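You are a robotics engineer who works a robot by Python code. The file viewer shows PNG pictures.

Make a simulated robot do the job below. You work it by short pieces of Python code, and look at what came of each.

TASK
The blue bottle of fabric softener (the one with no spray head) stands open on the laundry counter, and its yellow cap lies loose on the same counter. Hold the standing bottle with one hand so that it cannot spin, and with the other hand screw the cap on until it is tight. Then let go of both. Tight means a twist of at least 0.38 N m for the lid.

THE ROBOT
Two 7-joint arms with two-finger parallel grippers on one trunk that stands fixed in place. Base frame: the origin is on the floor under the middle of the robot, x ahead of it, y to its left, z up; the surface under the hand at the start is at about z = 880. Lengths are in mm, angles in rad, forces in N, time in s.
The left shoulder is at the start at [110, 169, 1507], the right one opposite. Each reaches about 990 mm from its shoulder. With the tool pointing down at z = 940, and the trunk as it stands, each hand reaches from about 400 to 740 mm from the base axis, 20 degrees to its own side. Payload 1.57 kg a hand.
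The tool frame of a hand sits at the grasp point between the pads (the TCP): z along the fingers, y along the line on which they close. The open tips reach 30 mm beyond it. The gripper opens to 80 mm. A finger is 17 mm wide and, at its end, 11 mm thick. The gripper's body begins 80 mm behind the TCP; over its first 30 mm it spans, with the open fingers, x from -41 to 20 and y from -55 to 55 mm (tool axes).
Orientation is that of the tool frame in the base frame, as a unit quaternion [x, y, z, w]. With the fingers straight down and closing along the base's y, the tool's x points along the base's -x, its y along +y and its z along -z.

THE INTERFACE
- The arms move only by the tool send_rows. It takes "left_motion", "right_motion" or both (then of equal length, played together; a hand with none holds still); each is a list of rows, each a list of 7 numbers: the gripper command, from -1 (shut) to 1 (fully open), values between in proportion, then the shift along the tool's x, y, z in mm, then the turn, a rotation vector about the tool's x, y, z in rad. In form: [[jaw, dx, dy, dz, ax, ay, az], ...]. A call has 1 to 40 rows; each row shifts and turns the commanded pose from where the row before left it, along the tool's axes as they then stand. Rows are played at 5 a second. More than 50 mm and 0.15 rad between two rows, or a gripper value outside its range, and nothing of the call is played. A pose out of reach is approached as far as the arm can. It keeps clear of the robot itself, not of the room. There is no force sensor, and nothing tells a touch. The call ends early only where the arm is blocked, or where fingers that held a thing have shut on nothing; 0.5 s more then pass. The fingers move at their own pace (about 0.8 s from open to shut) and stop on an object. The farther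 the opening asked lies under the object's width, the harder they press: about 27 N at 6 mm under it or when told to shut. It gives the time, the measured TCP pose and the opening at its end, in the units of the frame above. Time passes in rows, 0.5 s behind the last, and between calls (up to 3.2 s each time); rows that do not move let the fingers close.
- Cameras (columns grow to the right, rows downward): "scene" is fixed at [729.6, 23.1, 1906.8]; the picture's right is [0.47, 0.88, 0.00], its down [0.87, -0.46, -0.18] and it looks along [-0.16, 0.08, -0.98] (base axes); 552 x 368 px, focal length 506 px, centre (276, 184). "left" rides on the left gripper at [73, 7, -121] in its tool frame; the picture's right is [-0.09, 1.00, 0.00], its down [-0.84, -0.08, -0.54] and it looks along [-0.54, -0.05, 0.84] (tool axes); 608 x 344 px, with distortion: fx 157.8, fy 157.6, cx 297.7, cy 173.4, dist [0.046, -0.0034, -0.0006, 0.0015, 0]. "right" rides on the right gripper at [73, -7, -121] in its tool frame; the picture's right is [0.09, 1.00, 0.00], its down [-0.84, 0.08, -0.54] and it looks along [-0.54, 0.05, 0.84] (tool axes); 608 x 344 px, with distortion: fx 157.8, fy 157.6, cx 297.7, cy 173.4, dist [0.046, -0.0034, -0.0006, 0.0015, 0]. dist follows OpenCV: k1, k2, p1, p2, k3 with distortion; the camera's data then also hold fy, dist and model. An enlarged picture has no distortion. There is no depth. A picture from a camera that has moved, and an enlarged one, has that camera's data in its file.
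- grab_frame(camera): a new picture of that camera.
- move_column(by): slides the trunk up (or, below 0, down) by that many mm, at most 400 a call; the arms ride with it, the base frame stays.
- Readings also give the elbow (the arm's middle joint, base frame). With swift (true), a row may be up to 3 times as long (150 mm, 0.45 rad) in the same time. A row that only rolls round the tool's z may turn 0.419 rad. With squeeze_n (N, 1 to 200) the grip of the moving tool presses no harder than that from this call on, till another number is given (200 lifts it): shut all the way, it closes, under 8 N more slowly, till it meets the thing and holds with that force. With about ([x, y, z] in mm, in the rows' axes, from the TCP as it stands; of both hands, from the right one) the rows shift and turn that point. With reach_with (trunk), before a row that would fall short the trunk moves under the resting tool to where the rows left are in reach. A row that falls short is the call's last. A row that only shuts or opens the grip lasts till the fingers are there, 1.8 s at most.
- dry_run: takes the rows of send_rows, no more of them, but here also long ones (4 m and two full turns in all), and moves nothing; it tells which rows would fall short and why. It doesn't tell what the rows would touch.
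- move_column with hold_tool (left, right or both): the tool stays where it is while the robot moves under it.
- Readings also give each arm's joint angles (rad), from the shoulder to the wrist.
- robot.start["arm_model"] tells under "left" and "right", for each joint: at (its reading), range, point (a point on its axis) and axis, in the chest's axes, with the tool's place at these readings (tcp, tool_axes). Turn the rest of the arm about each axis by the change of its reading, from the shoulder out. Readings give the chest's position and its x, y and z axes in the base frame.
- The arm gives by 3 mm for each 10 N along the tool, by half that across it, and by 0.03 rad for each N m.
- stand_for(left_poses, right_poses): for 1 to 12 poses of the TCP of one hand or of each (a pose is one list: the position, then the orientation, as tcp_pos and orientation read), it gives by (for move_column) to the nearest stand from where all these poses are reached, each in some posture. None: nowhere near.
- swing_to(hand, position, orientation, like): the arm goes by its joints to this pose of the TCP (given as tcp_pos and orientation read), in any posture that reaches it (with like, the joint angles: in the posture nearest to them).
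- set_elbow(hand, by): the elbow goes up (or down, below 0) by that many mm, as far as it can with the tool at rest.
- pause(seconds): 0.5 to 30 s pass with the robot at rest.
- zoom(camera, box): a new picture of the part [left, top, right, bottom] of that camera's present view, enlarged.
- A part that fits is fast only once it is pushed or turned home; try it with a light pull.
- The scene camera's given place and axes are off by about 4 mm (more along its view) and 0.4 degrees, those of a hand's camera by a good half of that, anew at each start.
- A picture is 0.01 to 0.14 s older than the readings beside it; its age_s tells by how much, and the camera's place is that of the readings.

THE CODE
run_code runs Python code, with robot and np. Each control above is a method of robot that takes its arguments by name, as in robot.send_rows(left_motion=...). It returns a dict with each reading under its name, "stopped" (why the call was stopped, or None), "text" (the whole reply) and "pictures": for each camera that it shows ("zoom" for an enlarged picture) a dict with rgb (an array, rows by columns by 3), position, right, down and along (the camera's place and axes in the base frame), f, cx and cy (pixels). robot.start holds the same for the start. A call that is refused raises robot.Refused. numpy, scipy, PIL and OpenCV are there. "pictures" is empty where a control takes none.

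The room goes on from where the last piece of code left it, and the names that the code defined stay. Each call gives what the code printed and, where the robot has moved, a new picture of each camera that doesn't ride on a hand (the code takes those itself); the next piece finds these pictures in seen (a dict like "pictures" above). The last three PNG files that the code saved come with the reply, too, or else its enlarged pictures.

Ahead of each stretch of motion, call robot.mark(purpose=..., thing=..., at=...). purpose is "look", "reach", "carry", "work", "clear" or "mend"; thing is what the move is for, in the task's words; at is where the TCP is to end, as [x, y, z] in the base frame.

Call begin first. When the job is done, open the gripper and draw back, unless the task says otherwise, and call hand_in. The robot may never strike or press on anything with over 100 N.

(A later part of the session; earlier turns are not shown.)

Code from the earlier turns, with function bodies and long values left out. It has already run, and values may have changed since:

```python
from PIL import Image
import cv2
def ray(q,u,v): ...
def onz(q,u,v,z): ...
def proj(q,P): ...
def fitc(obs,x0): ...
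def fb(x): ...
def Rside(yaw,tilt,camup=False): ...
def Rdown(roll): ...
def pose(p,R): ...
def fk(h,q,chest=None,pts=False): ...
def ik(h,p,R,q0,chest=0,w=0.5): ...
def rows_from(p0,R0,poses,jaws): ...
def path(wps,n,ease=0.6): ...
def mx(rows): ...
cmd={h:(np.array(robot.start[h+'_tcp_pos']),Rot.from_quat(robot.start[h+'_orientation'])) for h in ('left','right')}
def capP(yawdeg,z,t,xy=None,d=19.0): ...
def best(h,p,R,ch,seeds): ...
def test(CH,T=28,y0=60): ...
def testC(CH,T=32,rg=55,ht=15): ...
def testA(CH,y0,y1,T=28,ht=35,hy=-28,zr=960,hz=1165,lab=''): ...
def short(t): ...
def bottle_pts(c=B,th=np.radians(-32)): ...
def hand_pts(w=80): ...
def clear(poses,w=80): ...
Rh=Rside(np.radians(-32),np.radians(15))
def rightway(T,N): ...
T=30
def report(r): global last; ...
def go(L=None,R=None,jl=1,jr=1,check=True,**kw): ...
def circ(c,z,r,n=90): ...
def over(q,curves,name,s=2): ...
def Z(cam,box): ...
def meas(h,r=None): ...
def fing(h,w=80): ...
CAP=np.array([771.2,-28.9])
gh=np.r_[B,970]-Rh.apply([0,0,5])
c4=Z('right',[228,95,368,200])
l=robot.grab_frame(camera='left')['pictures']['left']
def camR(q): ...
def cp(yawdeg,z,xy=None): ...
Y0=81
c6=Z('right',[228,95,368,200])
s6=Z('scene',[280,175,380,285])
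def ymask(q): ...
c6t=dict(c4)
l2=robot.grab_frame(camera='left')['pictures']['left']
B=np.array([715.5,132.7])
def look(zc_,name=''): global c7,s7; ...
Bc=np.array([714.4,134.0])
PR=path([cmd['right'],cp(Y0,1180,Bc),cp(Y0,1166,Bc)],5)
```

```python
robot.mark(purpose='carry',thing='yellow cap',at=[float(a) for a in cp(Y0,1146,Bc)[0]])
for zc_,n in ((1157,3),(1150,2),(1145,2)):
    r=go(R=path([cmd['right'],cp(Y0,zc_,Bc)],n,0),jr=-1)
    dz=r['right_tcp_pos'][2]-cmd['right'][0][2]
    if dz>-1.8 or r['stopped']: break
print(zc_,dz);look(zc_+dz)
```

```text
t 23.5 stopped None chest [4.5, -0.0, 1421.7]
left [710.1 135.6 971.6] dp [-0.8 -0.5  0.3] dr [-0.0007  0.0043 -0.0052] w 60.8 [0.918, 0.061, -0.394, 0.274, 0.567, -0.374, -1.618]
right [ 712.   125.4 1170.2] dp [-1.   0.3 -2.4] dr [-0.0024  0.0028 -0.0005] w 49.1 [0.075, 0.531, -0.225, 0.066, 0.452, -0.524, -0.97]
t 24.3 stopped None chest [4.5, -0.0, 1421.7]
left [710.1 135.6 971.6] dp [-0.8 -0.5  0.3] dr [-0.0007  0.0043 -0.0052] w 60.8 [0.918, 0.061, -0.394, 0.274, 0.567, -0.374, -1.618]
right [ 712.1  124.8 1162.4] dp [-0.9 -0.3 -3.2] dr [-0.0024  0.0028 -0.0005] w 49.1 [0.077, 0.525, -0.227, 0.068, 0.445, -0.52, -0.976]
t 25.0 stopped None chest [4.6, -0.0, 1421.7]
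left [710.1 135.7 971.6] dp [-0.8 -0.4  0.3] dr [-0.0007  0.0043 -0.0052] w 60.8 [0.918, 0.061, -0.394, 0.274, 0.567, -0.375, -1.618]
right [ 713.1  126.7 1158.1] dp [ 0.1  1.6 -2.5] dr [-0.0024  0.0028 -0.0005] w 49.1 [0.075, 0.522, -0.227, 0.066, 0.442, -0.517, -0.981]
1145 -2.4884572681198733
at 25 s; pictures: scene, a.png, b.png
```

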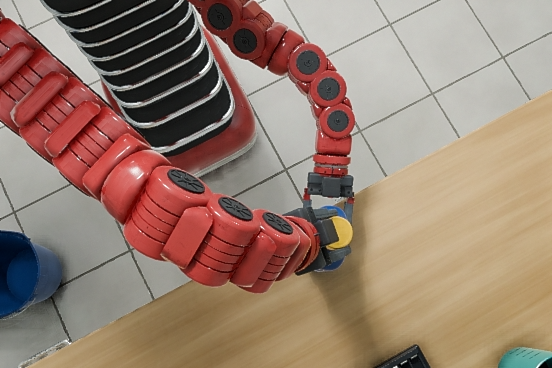

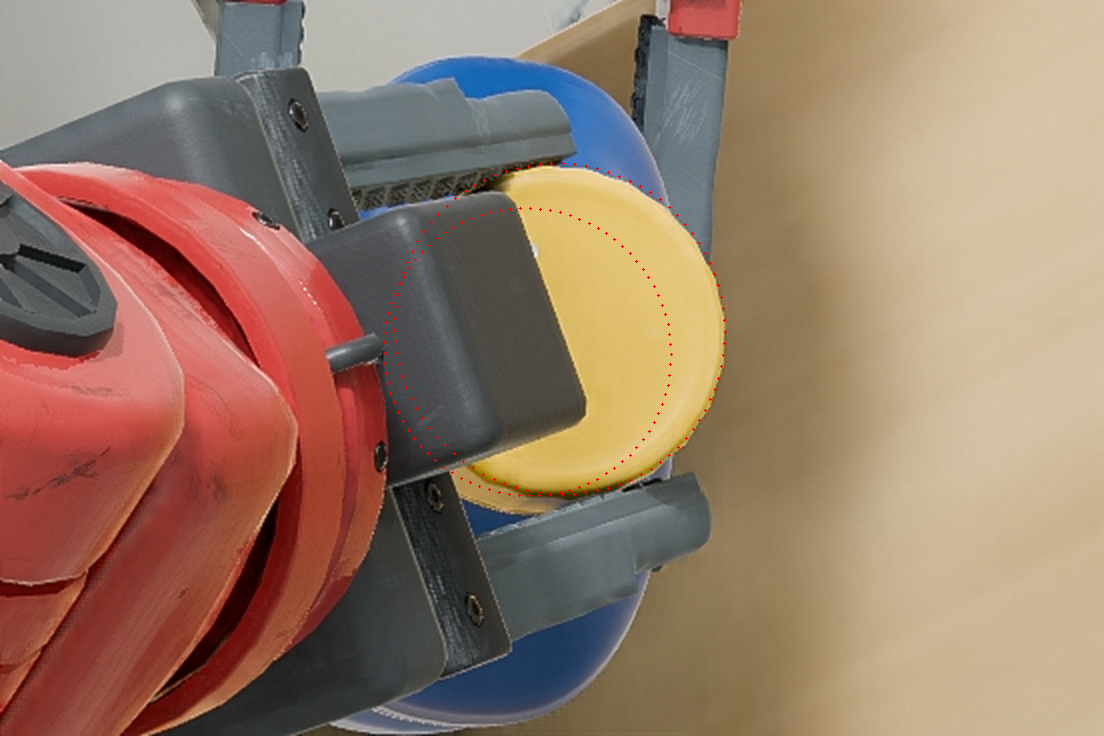

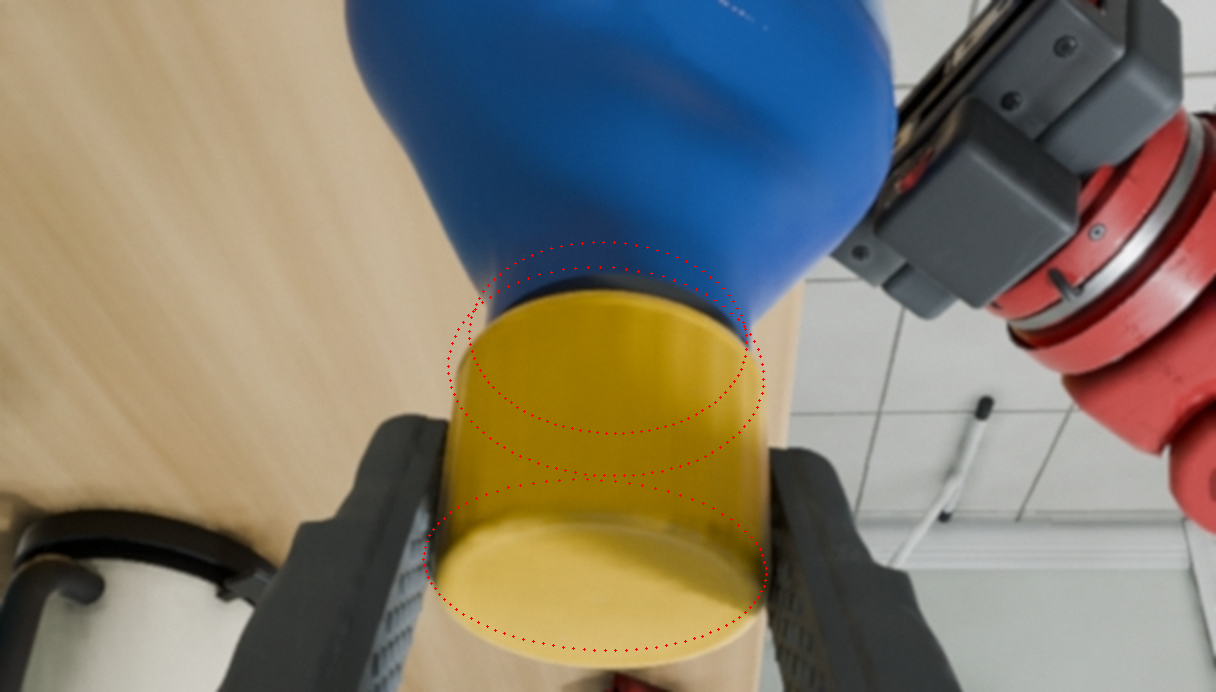

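```python
def shift(a,b,box):
    x0,y0,x1,y1=box;ga=cv2.cvtColor(a['rgb'],cv2.COLOR_RGB2GRAY);gb=cv2.cvtColor(b['rgb'],cv2.COLOR_RGB2GRAY)
    m=cv2.matchTemplate(gb,ga[y0:y1,x0:x1],cv2.TM_CCOEFF_NORMED);_,v,_,(x,y)=cv2.minMaxLoc(m)
    sp=lambda l,c,r:(l-r)/(2*(l-2*c+r))
    return np.array([x+sp(*m[y,x-1:x+2])-x0,y+sp(*m[y-1:y+2,x])-y0]).round(2),round(v,2)
cA=c7
robot.mark(purpose='carry',thing='yellow cap',at=[float(a) for a in cp(Y0,1141,Bc)[0]])
r=go(R=path([cmd['right'],cp(Y0,1141,Bc)],2,0),jr=-1)
look(1138)
print(shift(cA,c7,(460,10,590,100)))
P=onz(cA,520,50,1020);print('expected for 4 mm',proj(cA,P+[0,0,4])-proj(cA,P))
```

```text
t 26.1 stopped None chest [4.5, 0.1, 1421.7]
left [710.1 135.7 971.6] dp [-0.8 -0.4  0.3] dr [-0.0007  0.0043 -0.0052] w 60.8 [0.918, 0.061, -0.394, 0.274, 0.567, -0.374, -1.618]
right [ 711.9  126.2 1152.9] dp [-1.1  1.1 -3.7] dr [-0.0024  0.0028 -0.0005] w 49.1 [0.077, 0.52, -0.229, 0.066, 0.436, -0.515, -0.984]
(array([1.3 , 6.39], dtype=float32), 0.98)
expected for 4 mm [[1.34313139 6.14005709]]
at 26 s; pictures: scene, a.png, b.png
```

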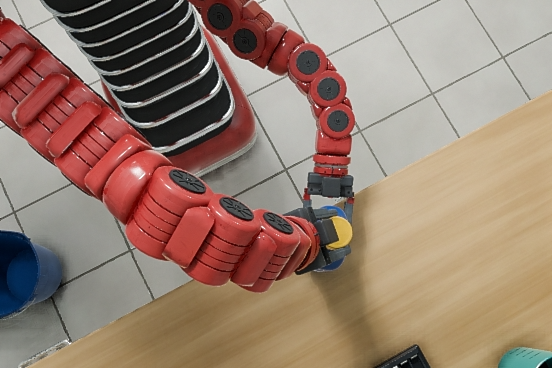

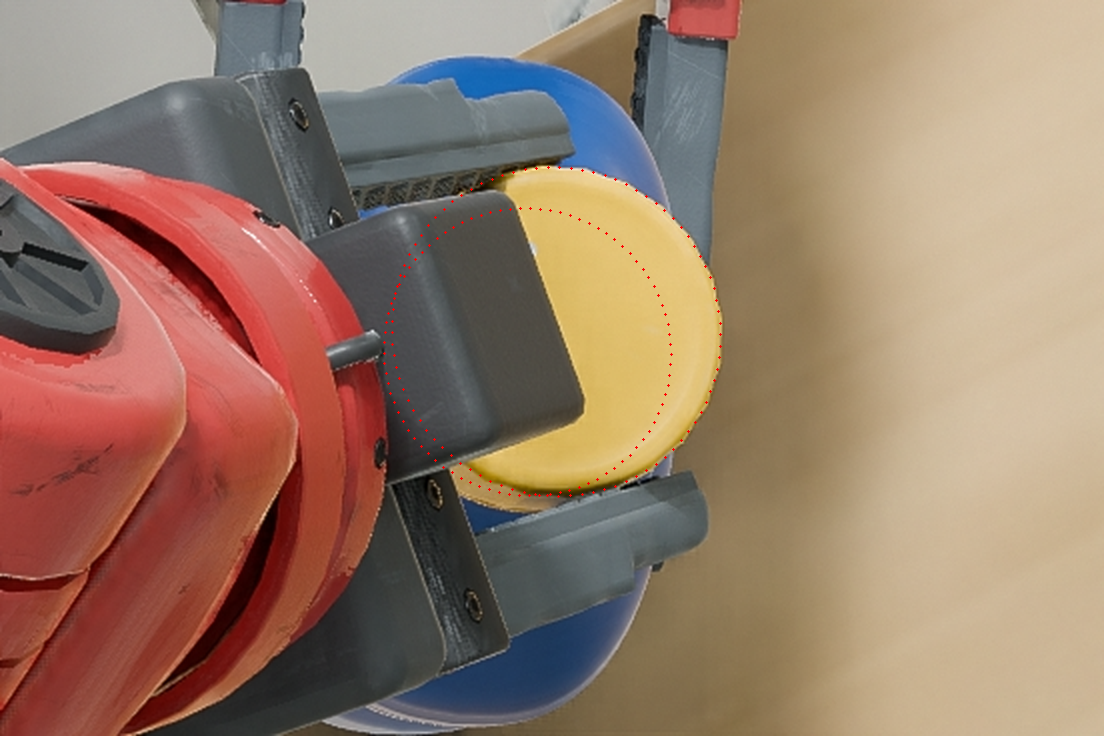

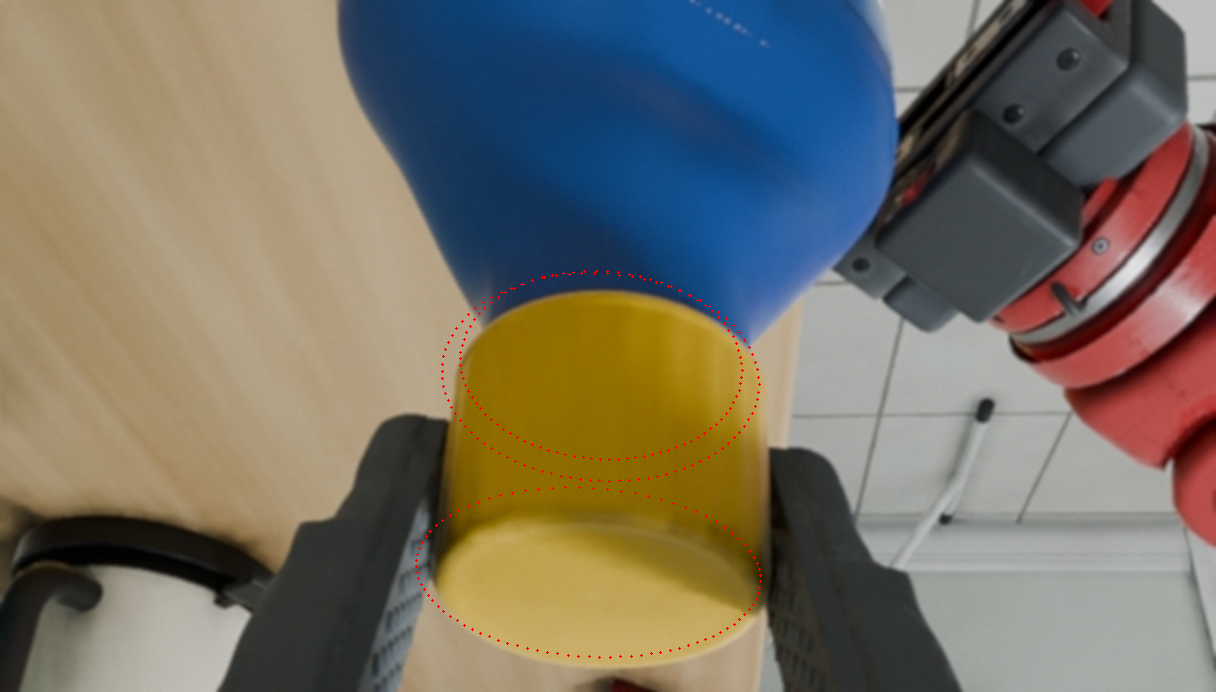

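```python
robot.mark(purpose='carry',thing='yellow cap',at=[float(a) for a in cp(Y0,1135,Bc)[0]])
for zc_ in (1137,1133):
    cA=c7
    r=go(R=path([cmd['right'],cp(Y0,zc_,Bc)],2,0),jr=-1)
    look(zc_-3)
    sh=shift(cA,c7,(460,10,590,100));print(zc_,sh)
    if sh[0][1]<4.8: break
```

```text
t 26.9 stopped None chest [4.4, -0.0, 1421.7]
left [710.1 135.7 971.6] dp [-0.8 -0.4  0.3] dr [-0.0007  0.0043 -0.0052] w 60.8 [0.918, 0.061, -0.394, 0.274, 0.569, -0.374, -1.618]
right [ 712.6  124.9 1148.7] dp [-0.4 -0.2 -3.9] dr [-0.0024  0.0028 -0.0005] w 49.1 [0.08, 0.515, -0.23, 0.07, 0.431, -0.515, -0.984]
1137 (array([-0.02,  5.25], dtype=float32), 0.99)
t 27.4 stopped None chest [3.7, 1.0, 1421.3]
left [710.  135.4 971.6] dp [-0.9 -0.7  0.3] dr [ 0.0027  0.0046 -0.0024] w 60.8 [0.918, 0.061, -0.394, 0.274, 0.569, -0.374, -1.62]
right [ 712.2  124.6 1148. ] dp [-0.8 -0.5 -0.6] dr [ 0.0017 -0.0012 -0.003 ] w 49.1 [0.08, 0.513, -0.229, 0.07, 0.431, -0.513, -0.988]
1133 (array([1.34, 1.37], dtype=float32), 0.99)
at 27 s; pictures: scene, a.png, b.png
```

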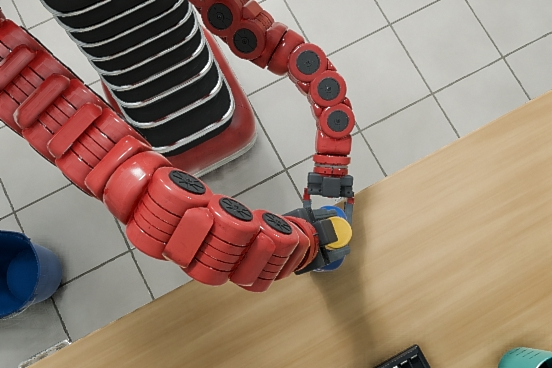

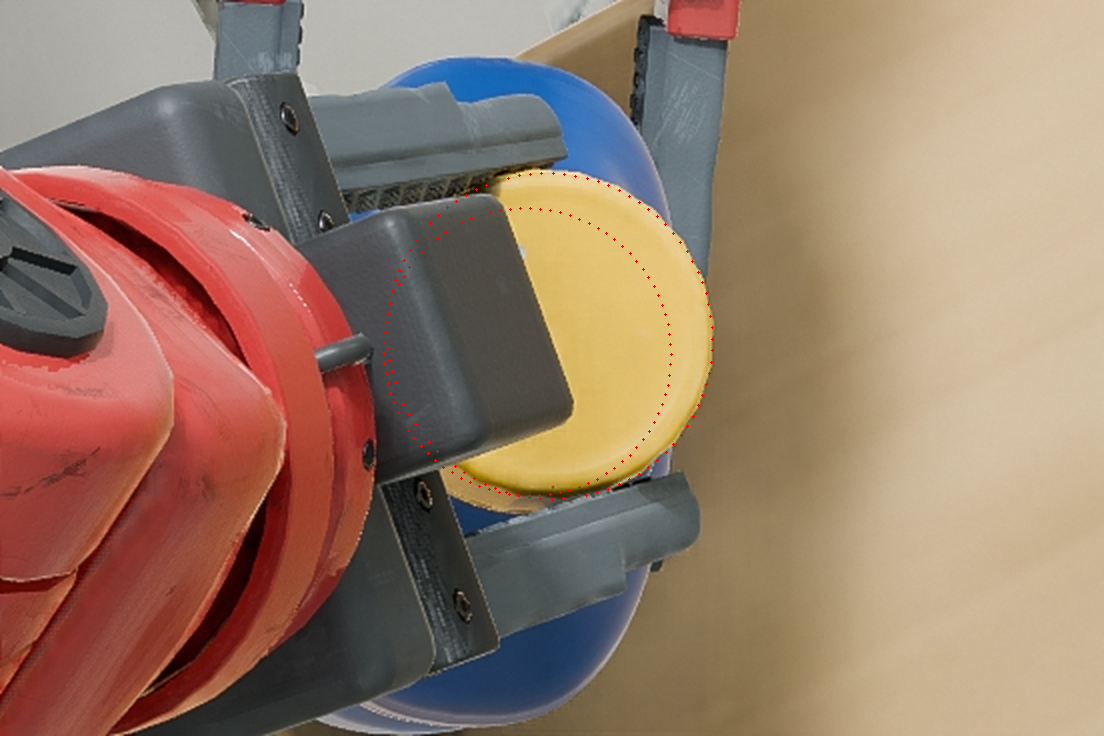

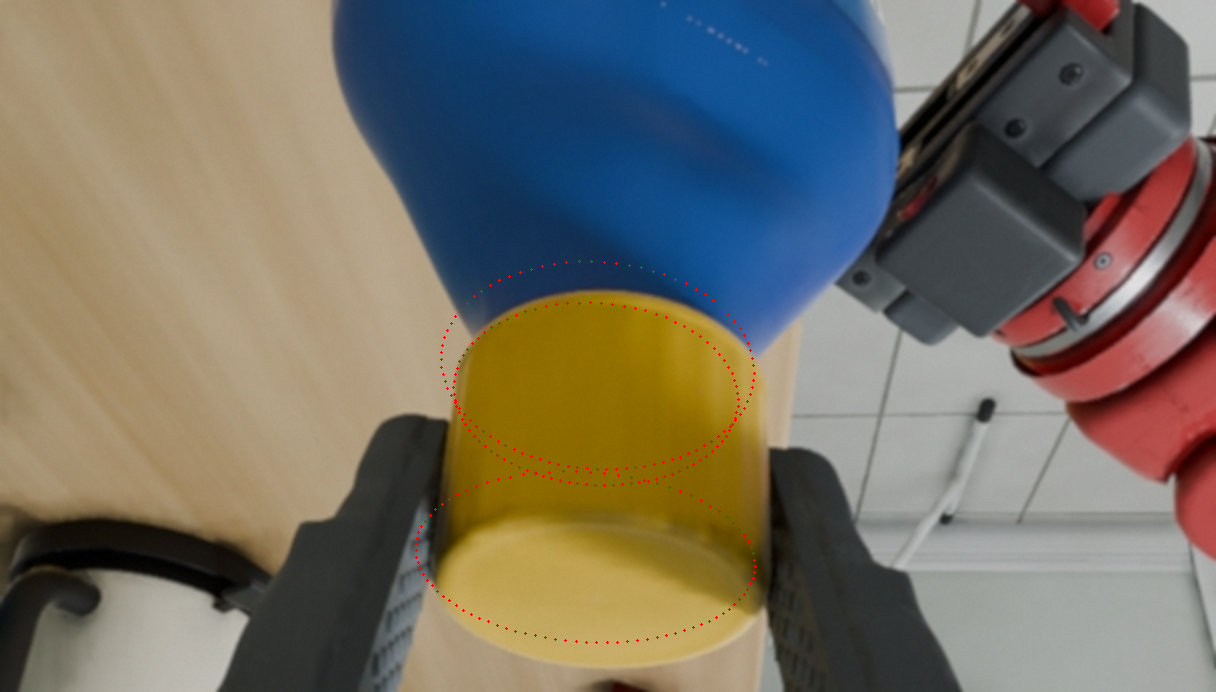

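```python
m=onz(s7,623.5/2,315/2,1126.3)[:2];c_=onz(s7,551/2,331/2,1145)[:2]
print('tip corners ahead of cap axis',(m-c_)@[np.cos(np.radians(81)),np.sin(np.radians(81))],'(planned 13.4)',c_)
def arc(y0,y1,z0,z1,n,ease=0.25,xy=None):
    t=np.arange(1,n+1)/n;t=np.clip(t-ease*np.sin(2*np.pi*t)/(2*np.pi),0,1)
    return [cp(y0+(y1-y0)*a,z0+(z1-z0)*a,Bc if xy is None else xy) for a in t]
Y1=-27
capz0=Z('right',[268,120,328,180]);lf0=robot.grab_frame(camera='left')['pictures']['left'];lz0=Z('left',[200,0,400,230])
PR=arc(Y0,Y1,1133,1133,16);print(mx(rows_from(*cmd['right'],PR,-1)))
robot.mark(purpose='work',thing='yellow cap',at=[float(a) for a in PR[-1][0]])
r=go(R=PR,jr=-1);log=[r]
look(1132)
capz1=Z('right',[268,120,328,180]);lz1=Z('left',[200,0,400,230])
Image.fromarray(np.vstack([np.hstack([capz0['rgb'],capz1['rgb']]),np.hstack([lz0['rgb'],lz1['rgb']])])).save('c.png')
```

```text
tip corners ahead of cap axis 13.790512421912572 (planned 13.4) [715.10484712 132.92201953]
(np.float64(1.3), np.float64(0.147))
t 31.2 stopped None chest [3.2, 1.5, 1421.7]
left [709.  136.6 971.5] dp [-1.9  0.5  0.2] dr [-0.0021  0.0043  0.0068] w 60.5 [0.916, 0.059, -0.394, 0.276, 0.567, -0.374, -1.616]
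right [ 706.1  137.9 1147.1] dp [-0.3 -0.2 -1.5] dr [-0.0011 -0.007   0.001 ] w 49.1 [-0.356, 0.482, -0.23, 0.119, -0.569, -0.578, 1.131]
at 31 s; pictures: scene, a.png, b.png, c.png
```

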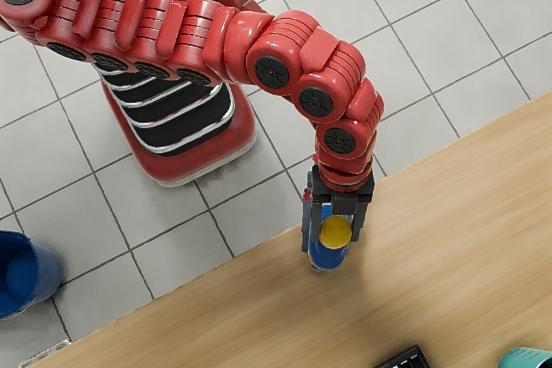

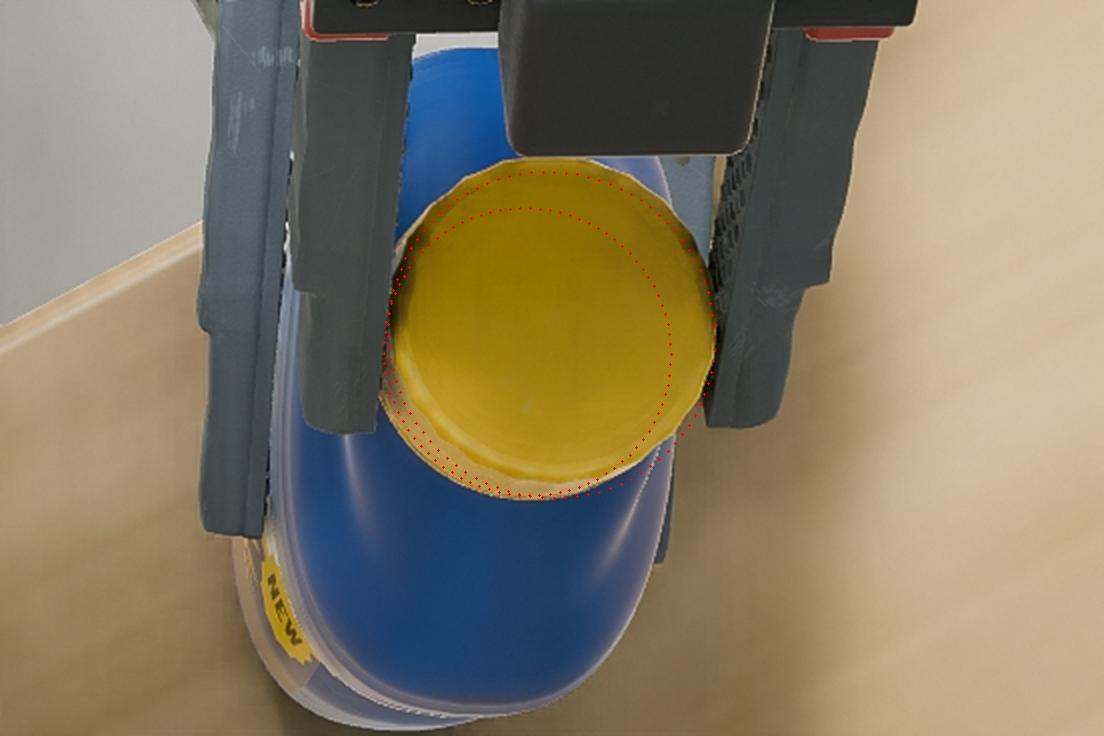

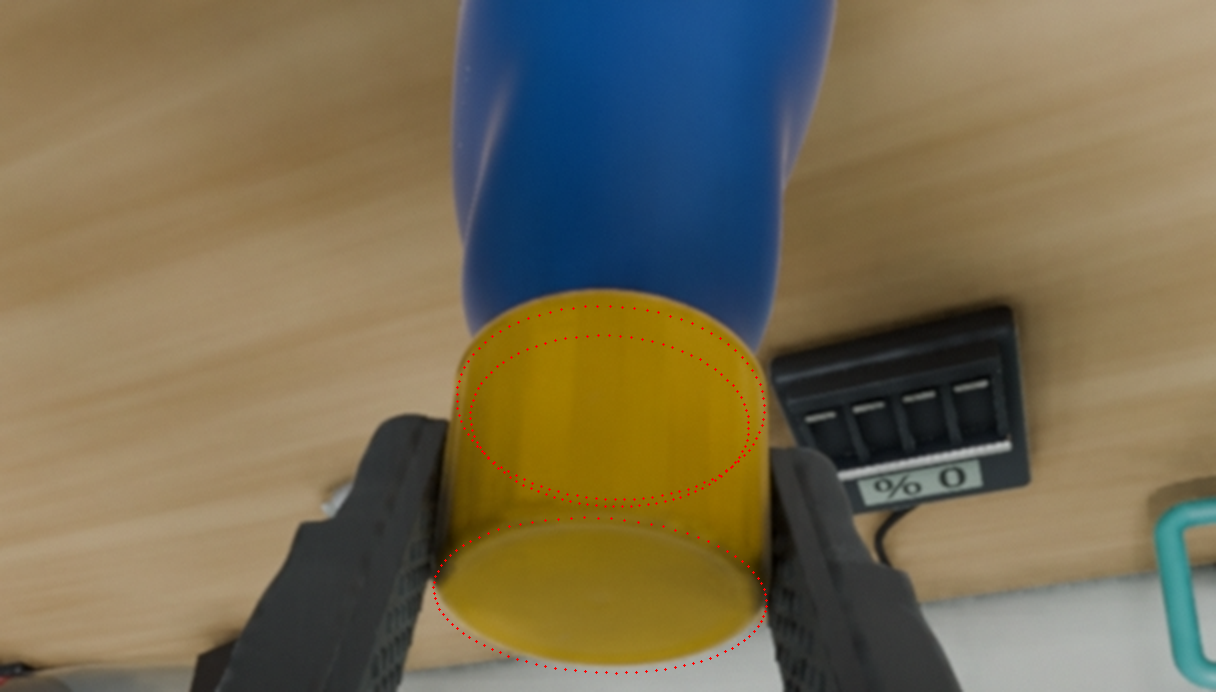

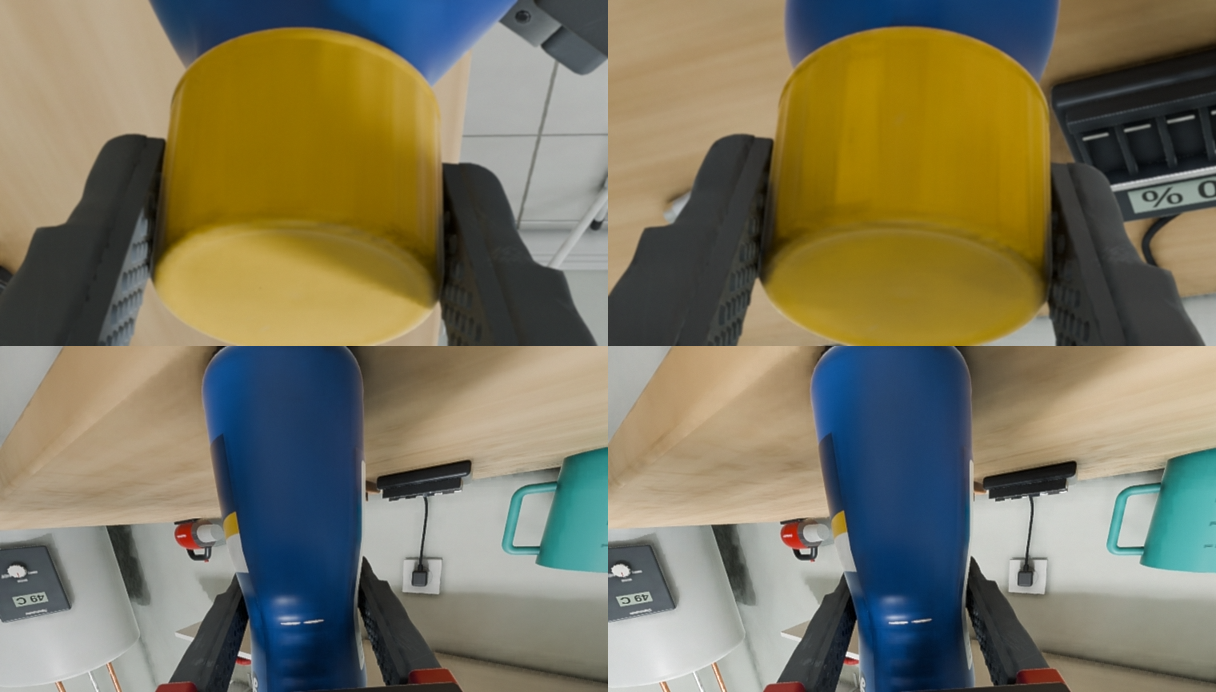

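```python
def top():
    qs=[Z('scene',[305,201,365,261]) for _ in range(3)];q=dict(qs[0]);q['rgb']=np.mean([a['rgb'] for a in qs],0).round().astype(np.uint8);return q
def enh(q):
    b=q['rgb'][...,2].astype(np.float32);d=cv2.GaussianBlur(b,(0,0),1.2)-cv2.GaussianBlur(b,(0,0),7)
    return np.clip(128+14*d,0,255).astype(np.uint8)
tops=[top()];bodies=[Z('scene',[280,175,380,285])];lzs=[lz1]
def sheet():
    a=np.hstack([q['rgb'][70:300,160:390] for q in tops[-4:]]);b=np.hstack([np.dstack([enh(q)[70:300,160:390]]*3) for q in tops[-4:]])
    im=np.vstack([a,b]);Image.fromarray(im).resize((im.shape[1]*2,im.shape[0]*2),Image.LANCZOS).save('c.png')
def stroke(zg,zend,yend=Y1,ycur=Y1,n=16):
    zcur=cmd['right'][0][2]-18*np.cos(np.radians(T))
    back=arc(ycur,Y0,zcur+1.5,zg,15,0.15);fw=arc(Y0,yend,zg-1,zend,n)
    PR=[cmd['right']]+back+[back[-1]]+fw
    robot.mark(purpose='work',thing='yellow cap',at=[float(a) for a in PR[-1][0]])
    r=go(R=PR,jr=[0.62]*16+[-1]*(n+1));log.append(r)
    tops.append(top());bodies.append(Z('scene',[280,175,380,285]));lzs.append(Z('left',[200,0,400,230]))
    look(zend-2);sheet();return r
Bc=np.array([715.0,133.6])
r=stroke(1136,1133)
```

```text
t 39.3 stopped None chest [3.6, 1.4, 1422.2]
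left [708.6 136.5 971.9] dp [-2.3  0.4  0.6] dr [-0.0052  0.0052  0.0044] w 60.5 [0.953, 0.056, -0.414, 0.271, 0.534, -0.374, -1.63]
right [ 706.2  138.  1149. ] dp [-0.8  0.3  0.4] dr [-0.0082  0.0012  0.0028] w 48.5 [-0.284, 0.508, -0.274, 0.08, -0.536, -0.56, 1.19]
at 39 s; pictures: scene, a.png, b.png, c.png
```

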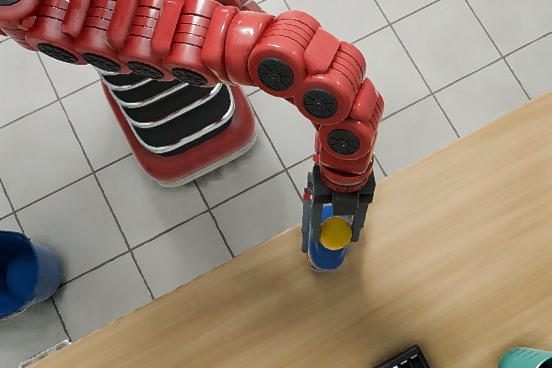

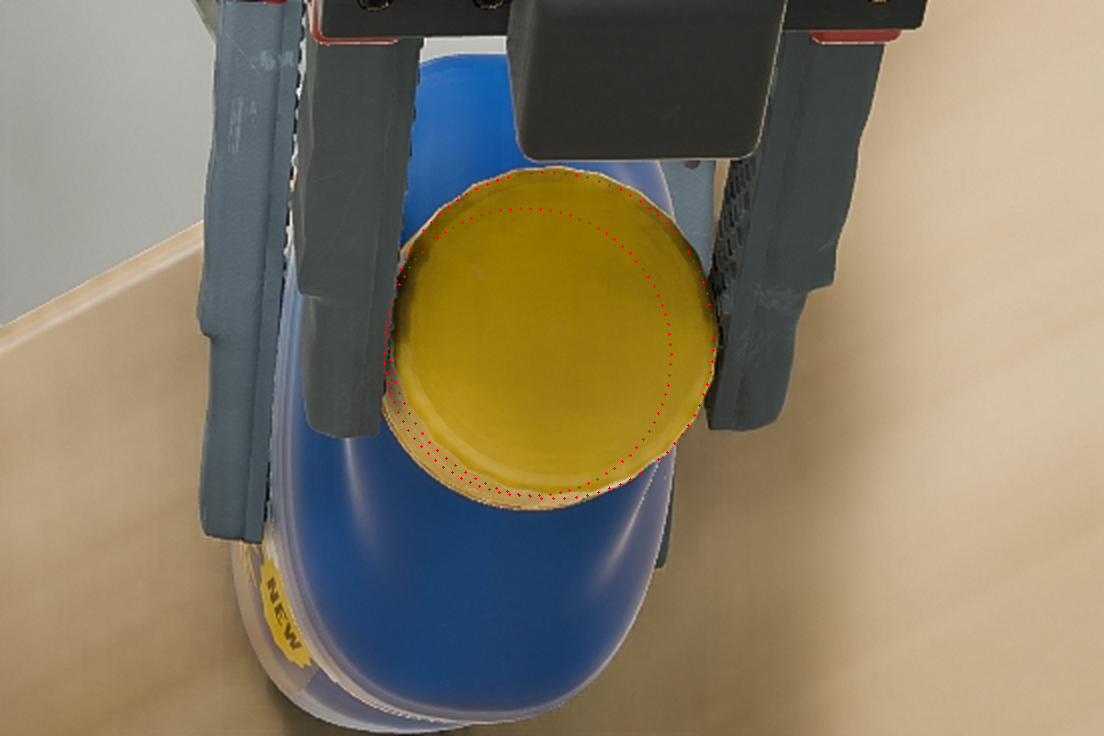

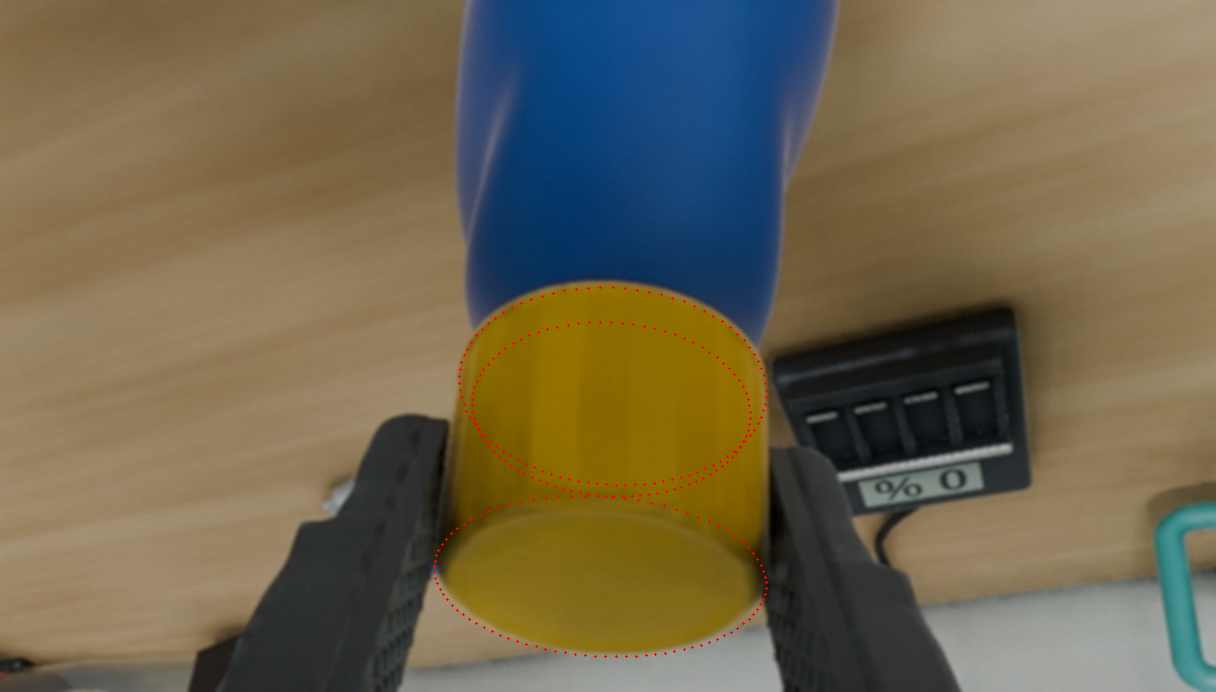

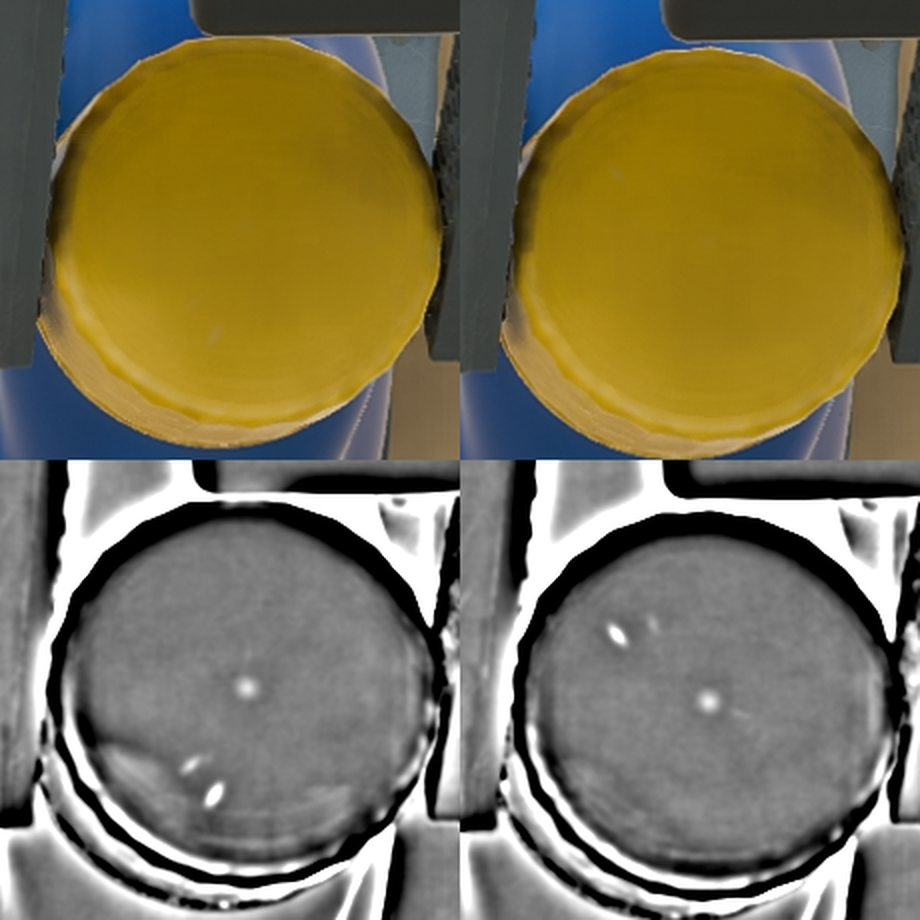

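```python
r=stroke(1134.5,1132)
```

```text
t 47.8 stopped None chest [2.9, 0.2, 1423.2]
left [707.7 136.8 973.1] dp [-3.2  0.7  1.8] dr [-0.0081  0.0084 -0.0244] w 60.5 [0.974, 0.063, -0.41, 0.26, 0.545, -0.38, -1.641]
right [ 707.3  136.3 1147.9] dp [ 0.3 -1.4  0.3] dr [-0.0053 -0.0019  0.0295] w 48.5 [-0.195, 0.546, -0.326, 0.024, -0.468, -0.522, 1.257]
at 48 s; pictures: scene, a.png, b.png, c.png
```

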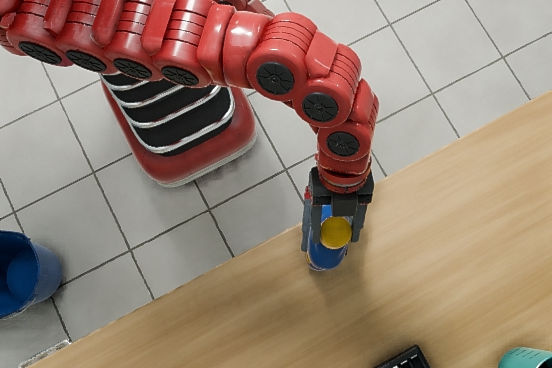

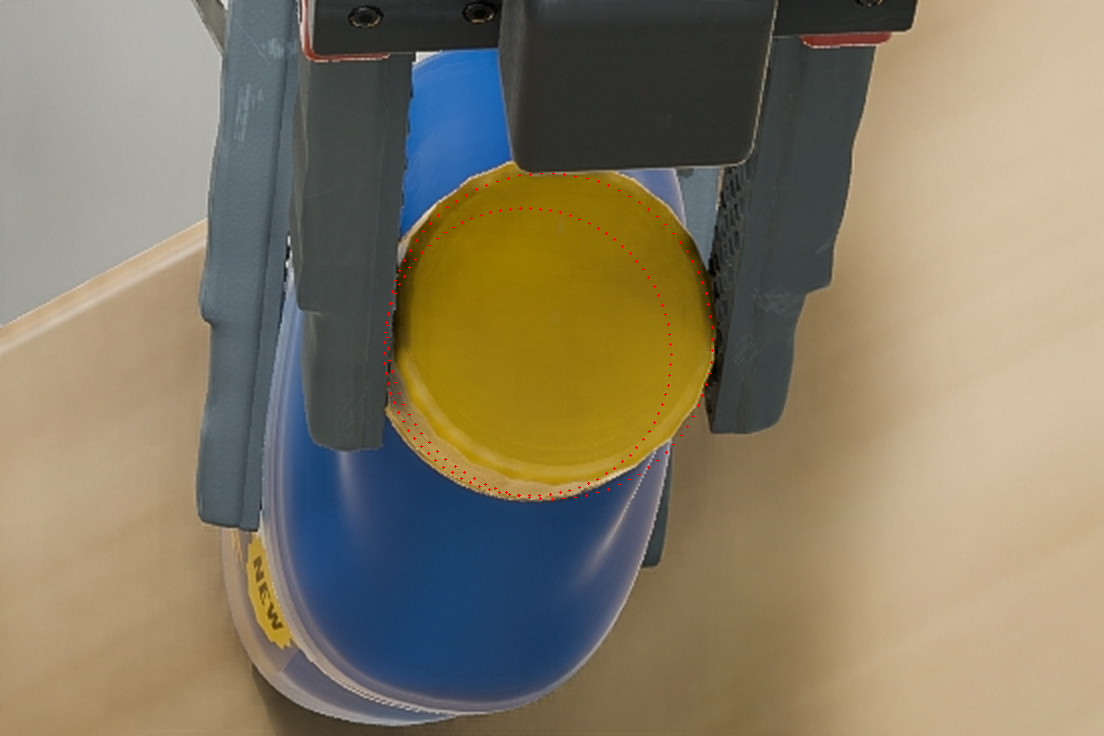

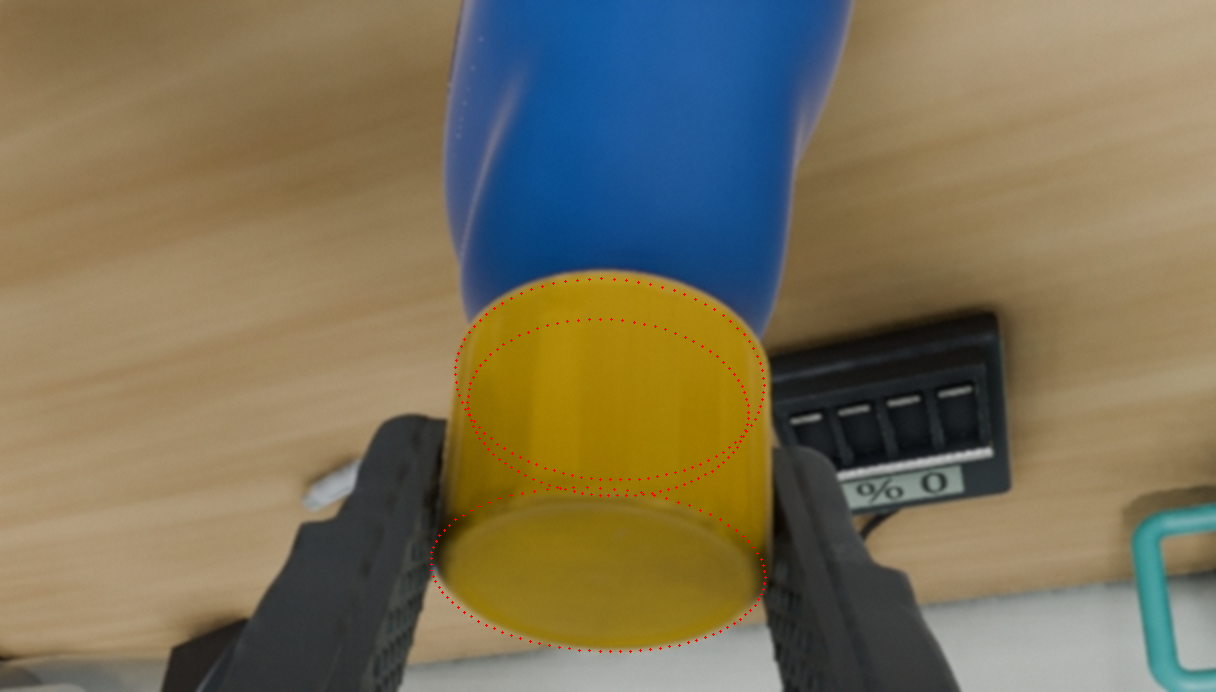

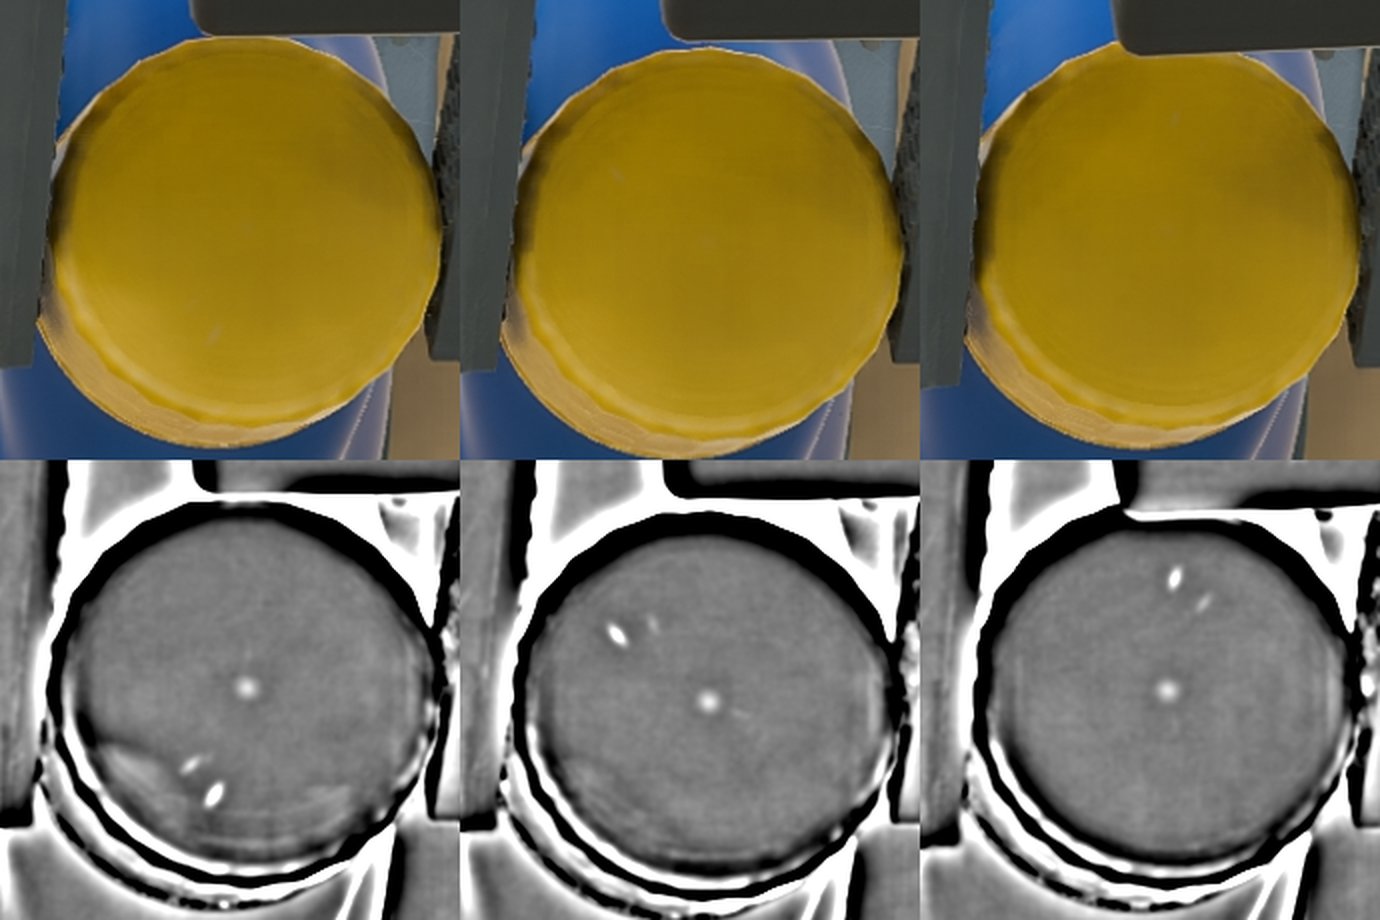

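```python
pr,Rr_=cmd['right']
w1=(pr-Rr_.apply([0,0,45]),Rr_);w2=(np.array([665,125,1240.]),Rside(np.radians(-27),np.radians(60)))
PR=[cmd['right']]+path([cmd['right'],w1,w2],9)+[w2]*3
pl=(gh-Rh.apply([0,0,135]),Rh)
PL=[cmd['left']]*4+path([cmd['left'],pl],9)
print(clear(PL),clear(PR))
robot.mark(purpose='clear',thing='yellow cap and blue bottle of fabric softener',at=[float(a) for a in w2[0]])
r=go(PL,PR,jl=[-1]+[1]*12,jr=1)
sF=Z('scene',[280,175,380,285]);over(sF,[circ(B,1143,24)],'a.png',2)
tops.append(top());sheet()
lF=Z('left',[200,25,400,230]);rF=Z('right',[200,50,400,200])
Image.fromarray(np.vstack([lF['rgb'][::-1,::-1],rF['rgb'][::-1,::-1]])).resize((1216,1384),Image.LANCZOS).save('b.png')
```

```text
[ 9.  9.  9.  9.  9.  9.  9. 11. 17. 29. 41. 50. 55.] [18. 20. 24. 34. 48. 63. 76. 86. 93. 97. 97. 97. 97.]
t 51.9 stopped None chest [3.6, 1.5, 1420.3]
left [ 598.   203.3 1006.3] dp [-2.3 -1.9  0.1] dr [0.0022 0.0002 0.0032] w 79.8 [0.99, -0.04, -0.398, 0.459, 0.527, -0.581, -1.552]
right [ 663.7  126.  1239.9] dp [-1.3  1.  -0.1] dr [ 0.0019 -0.0007  0.0039] w 80.0 [0.033, 0.562, -0.499, 0.11, -0.461, -0.651, 1.239]
at 52 s; pictures: scene, a.png, c.png, b.png
```

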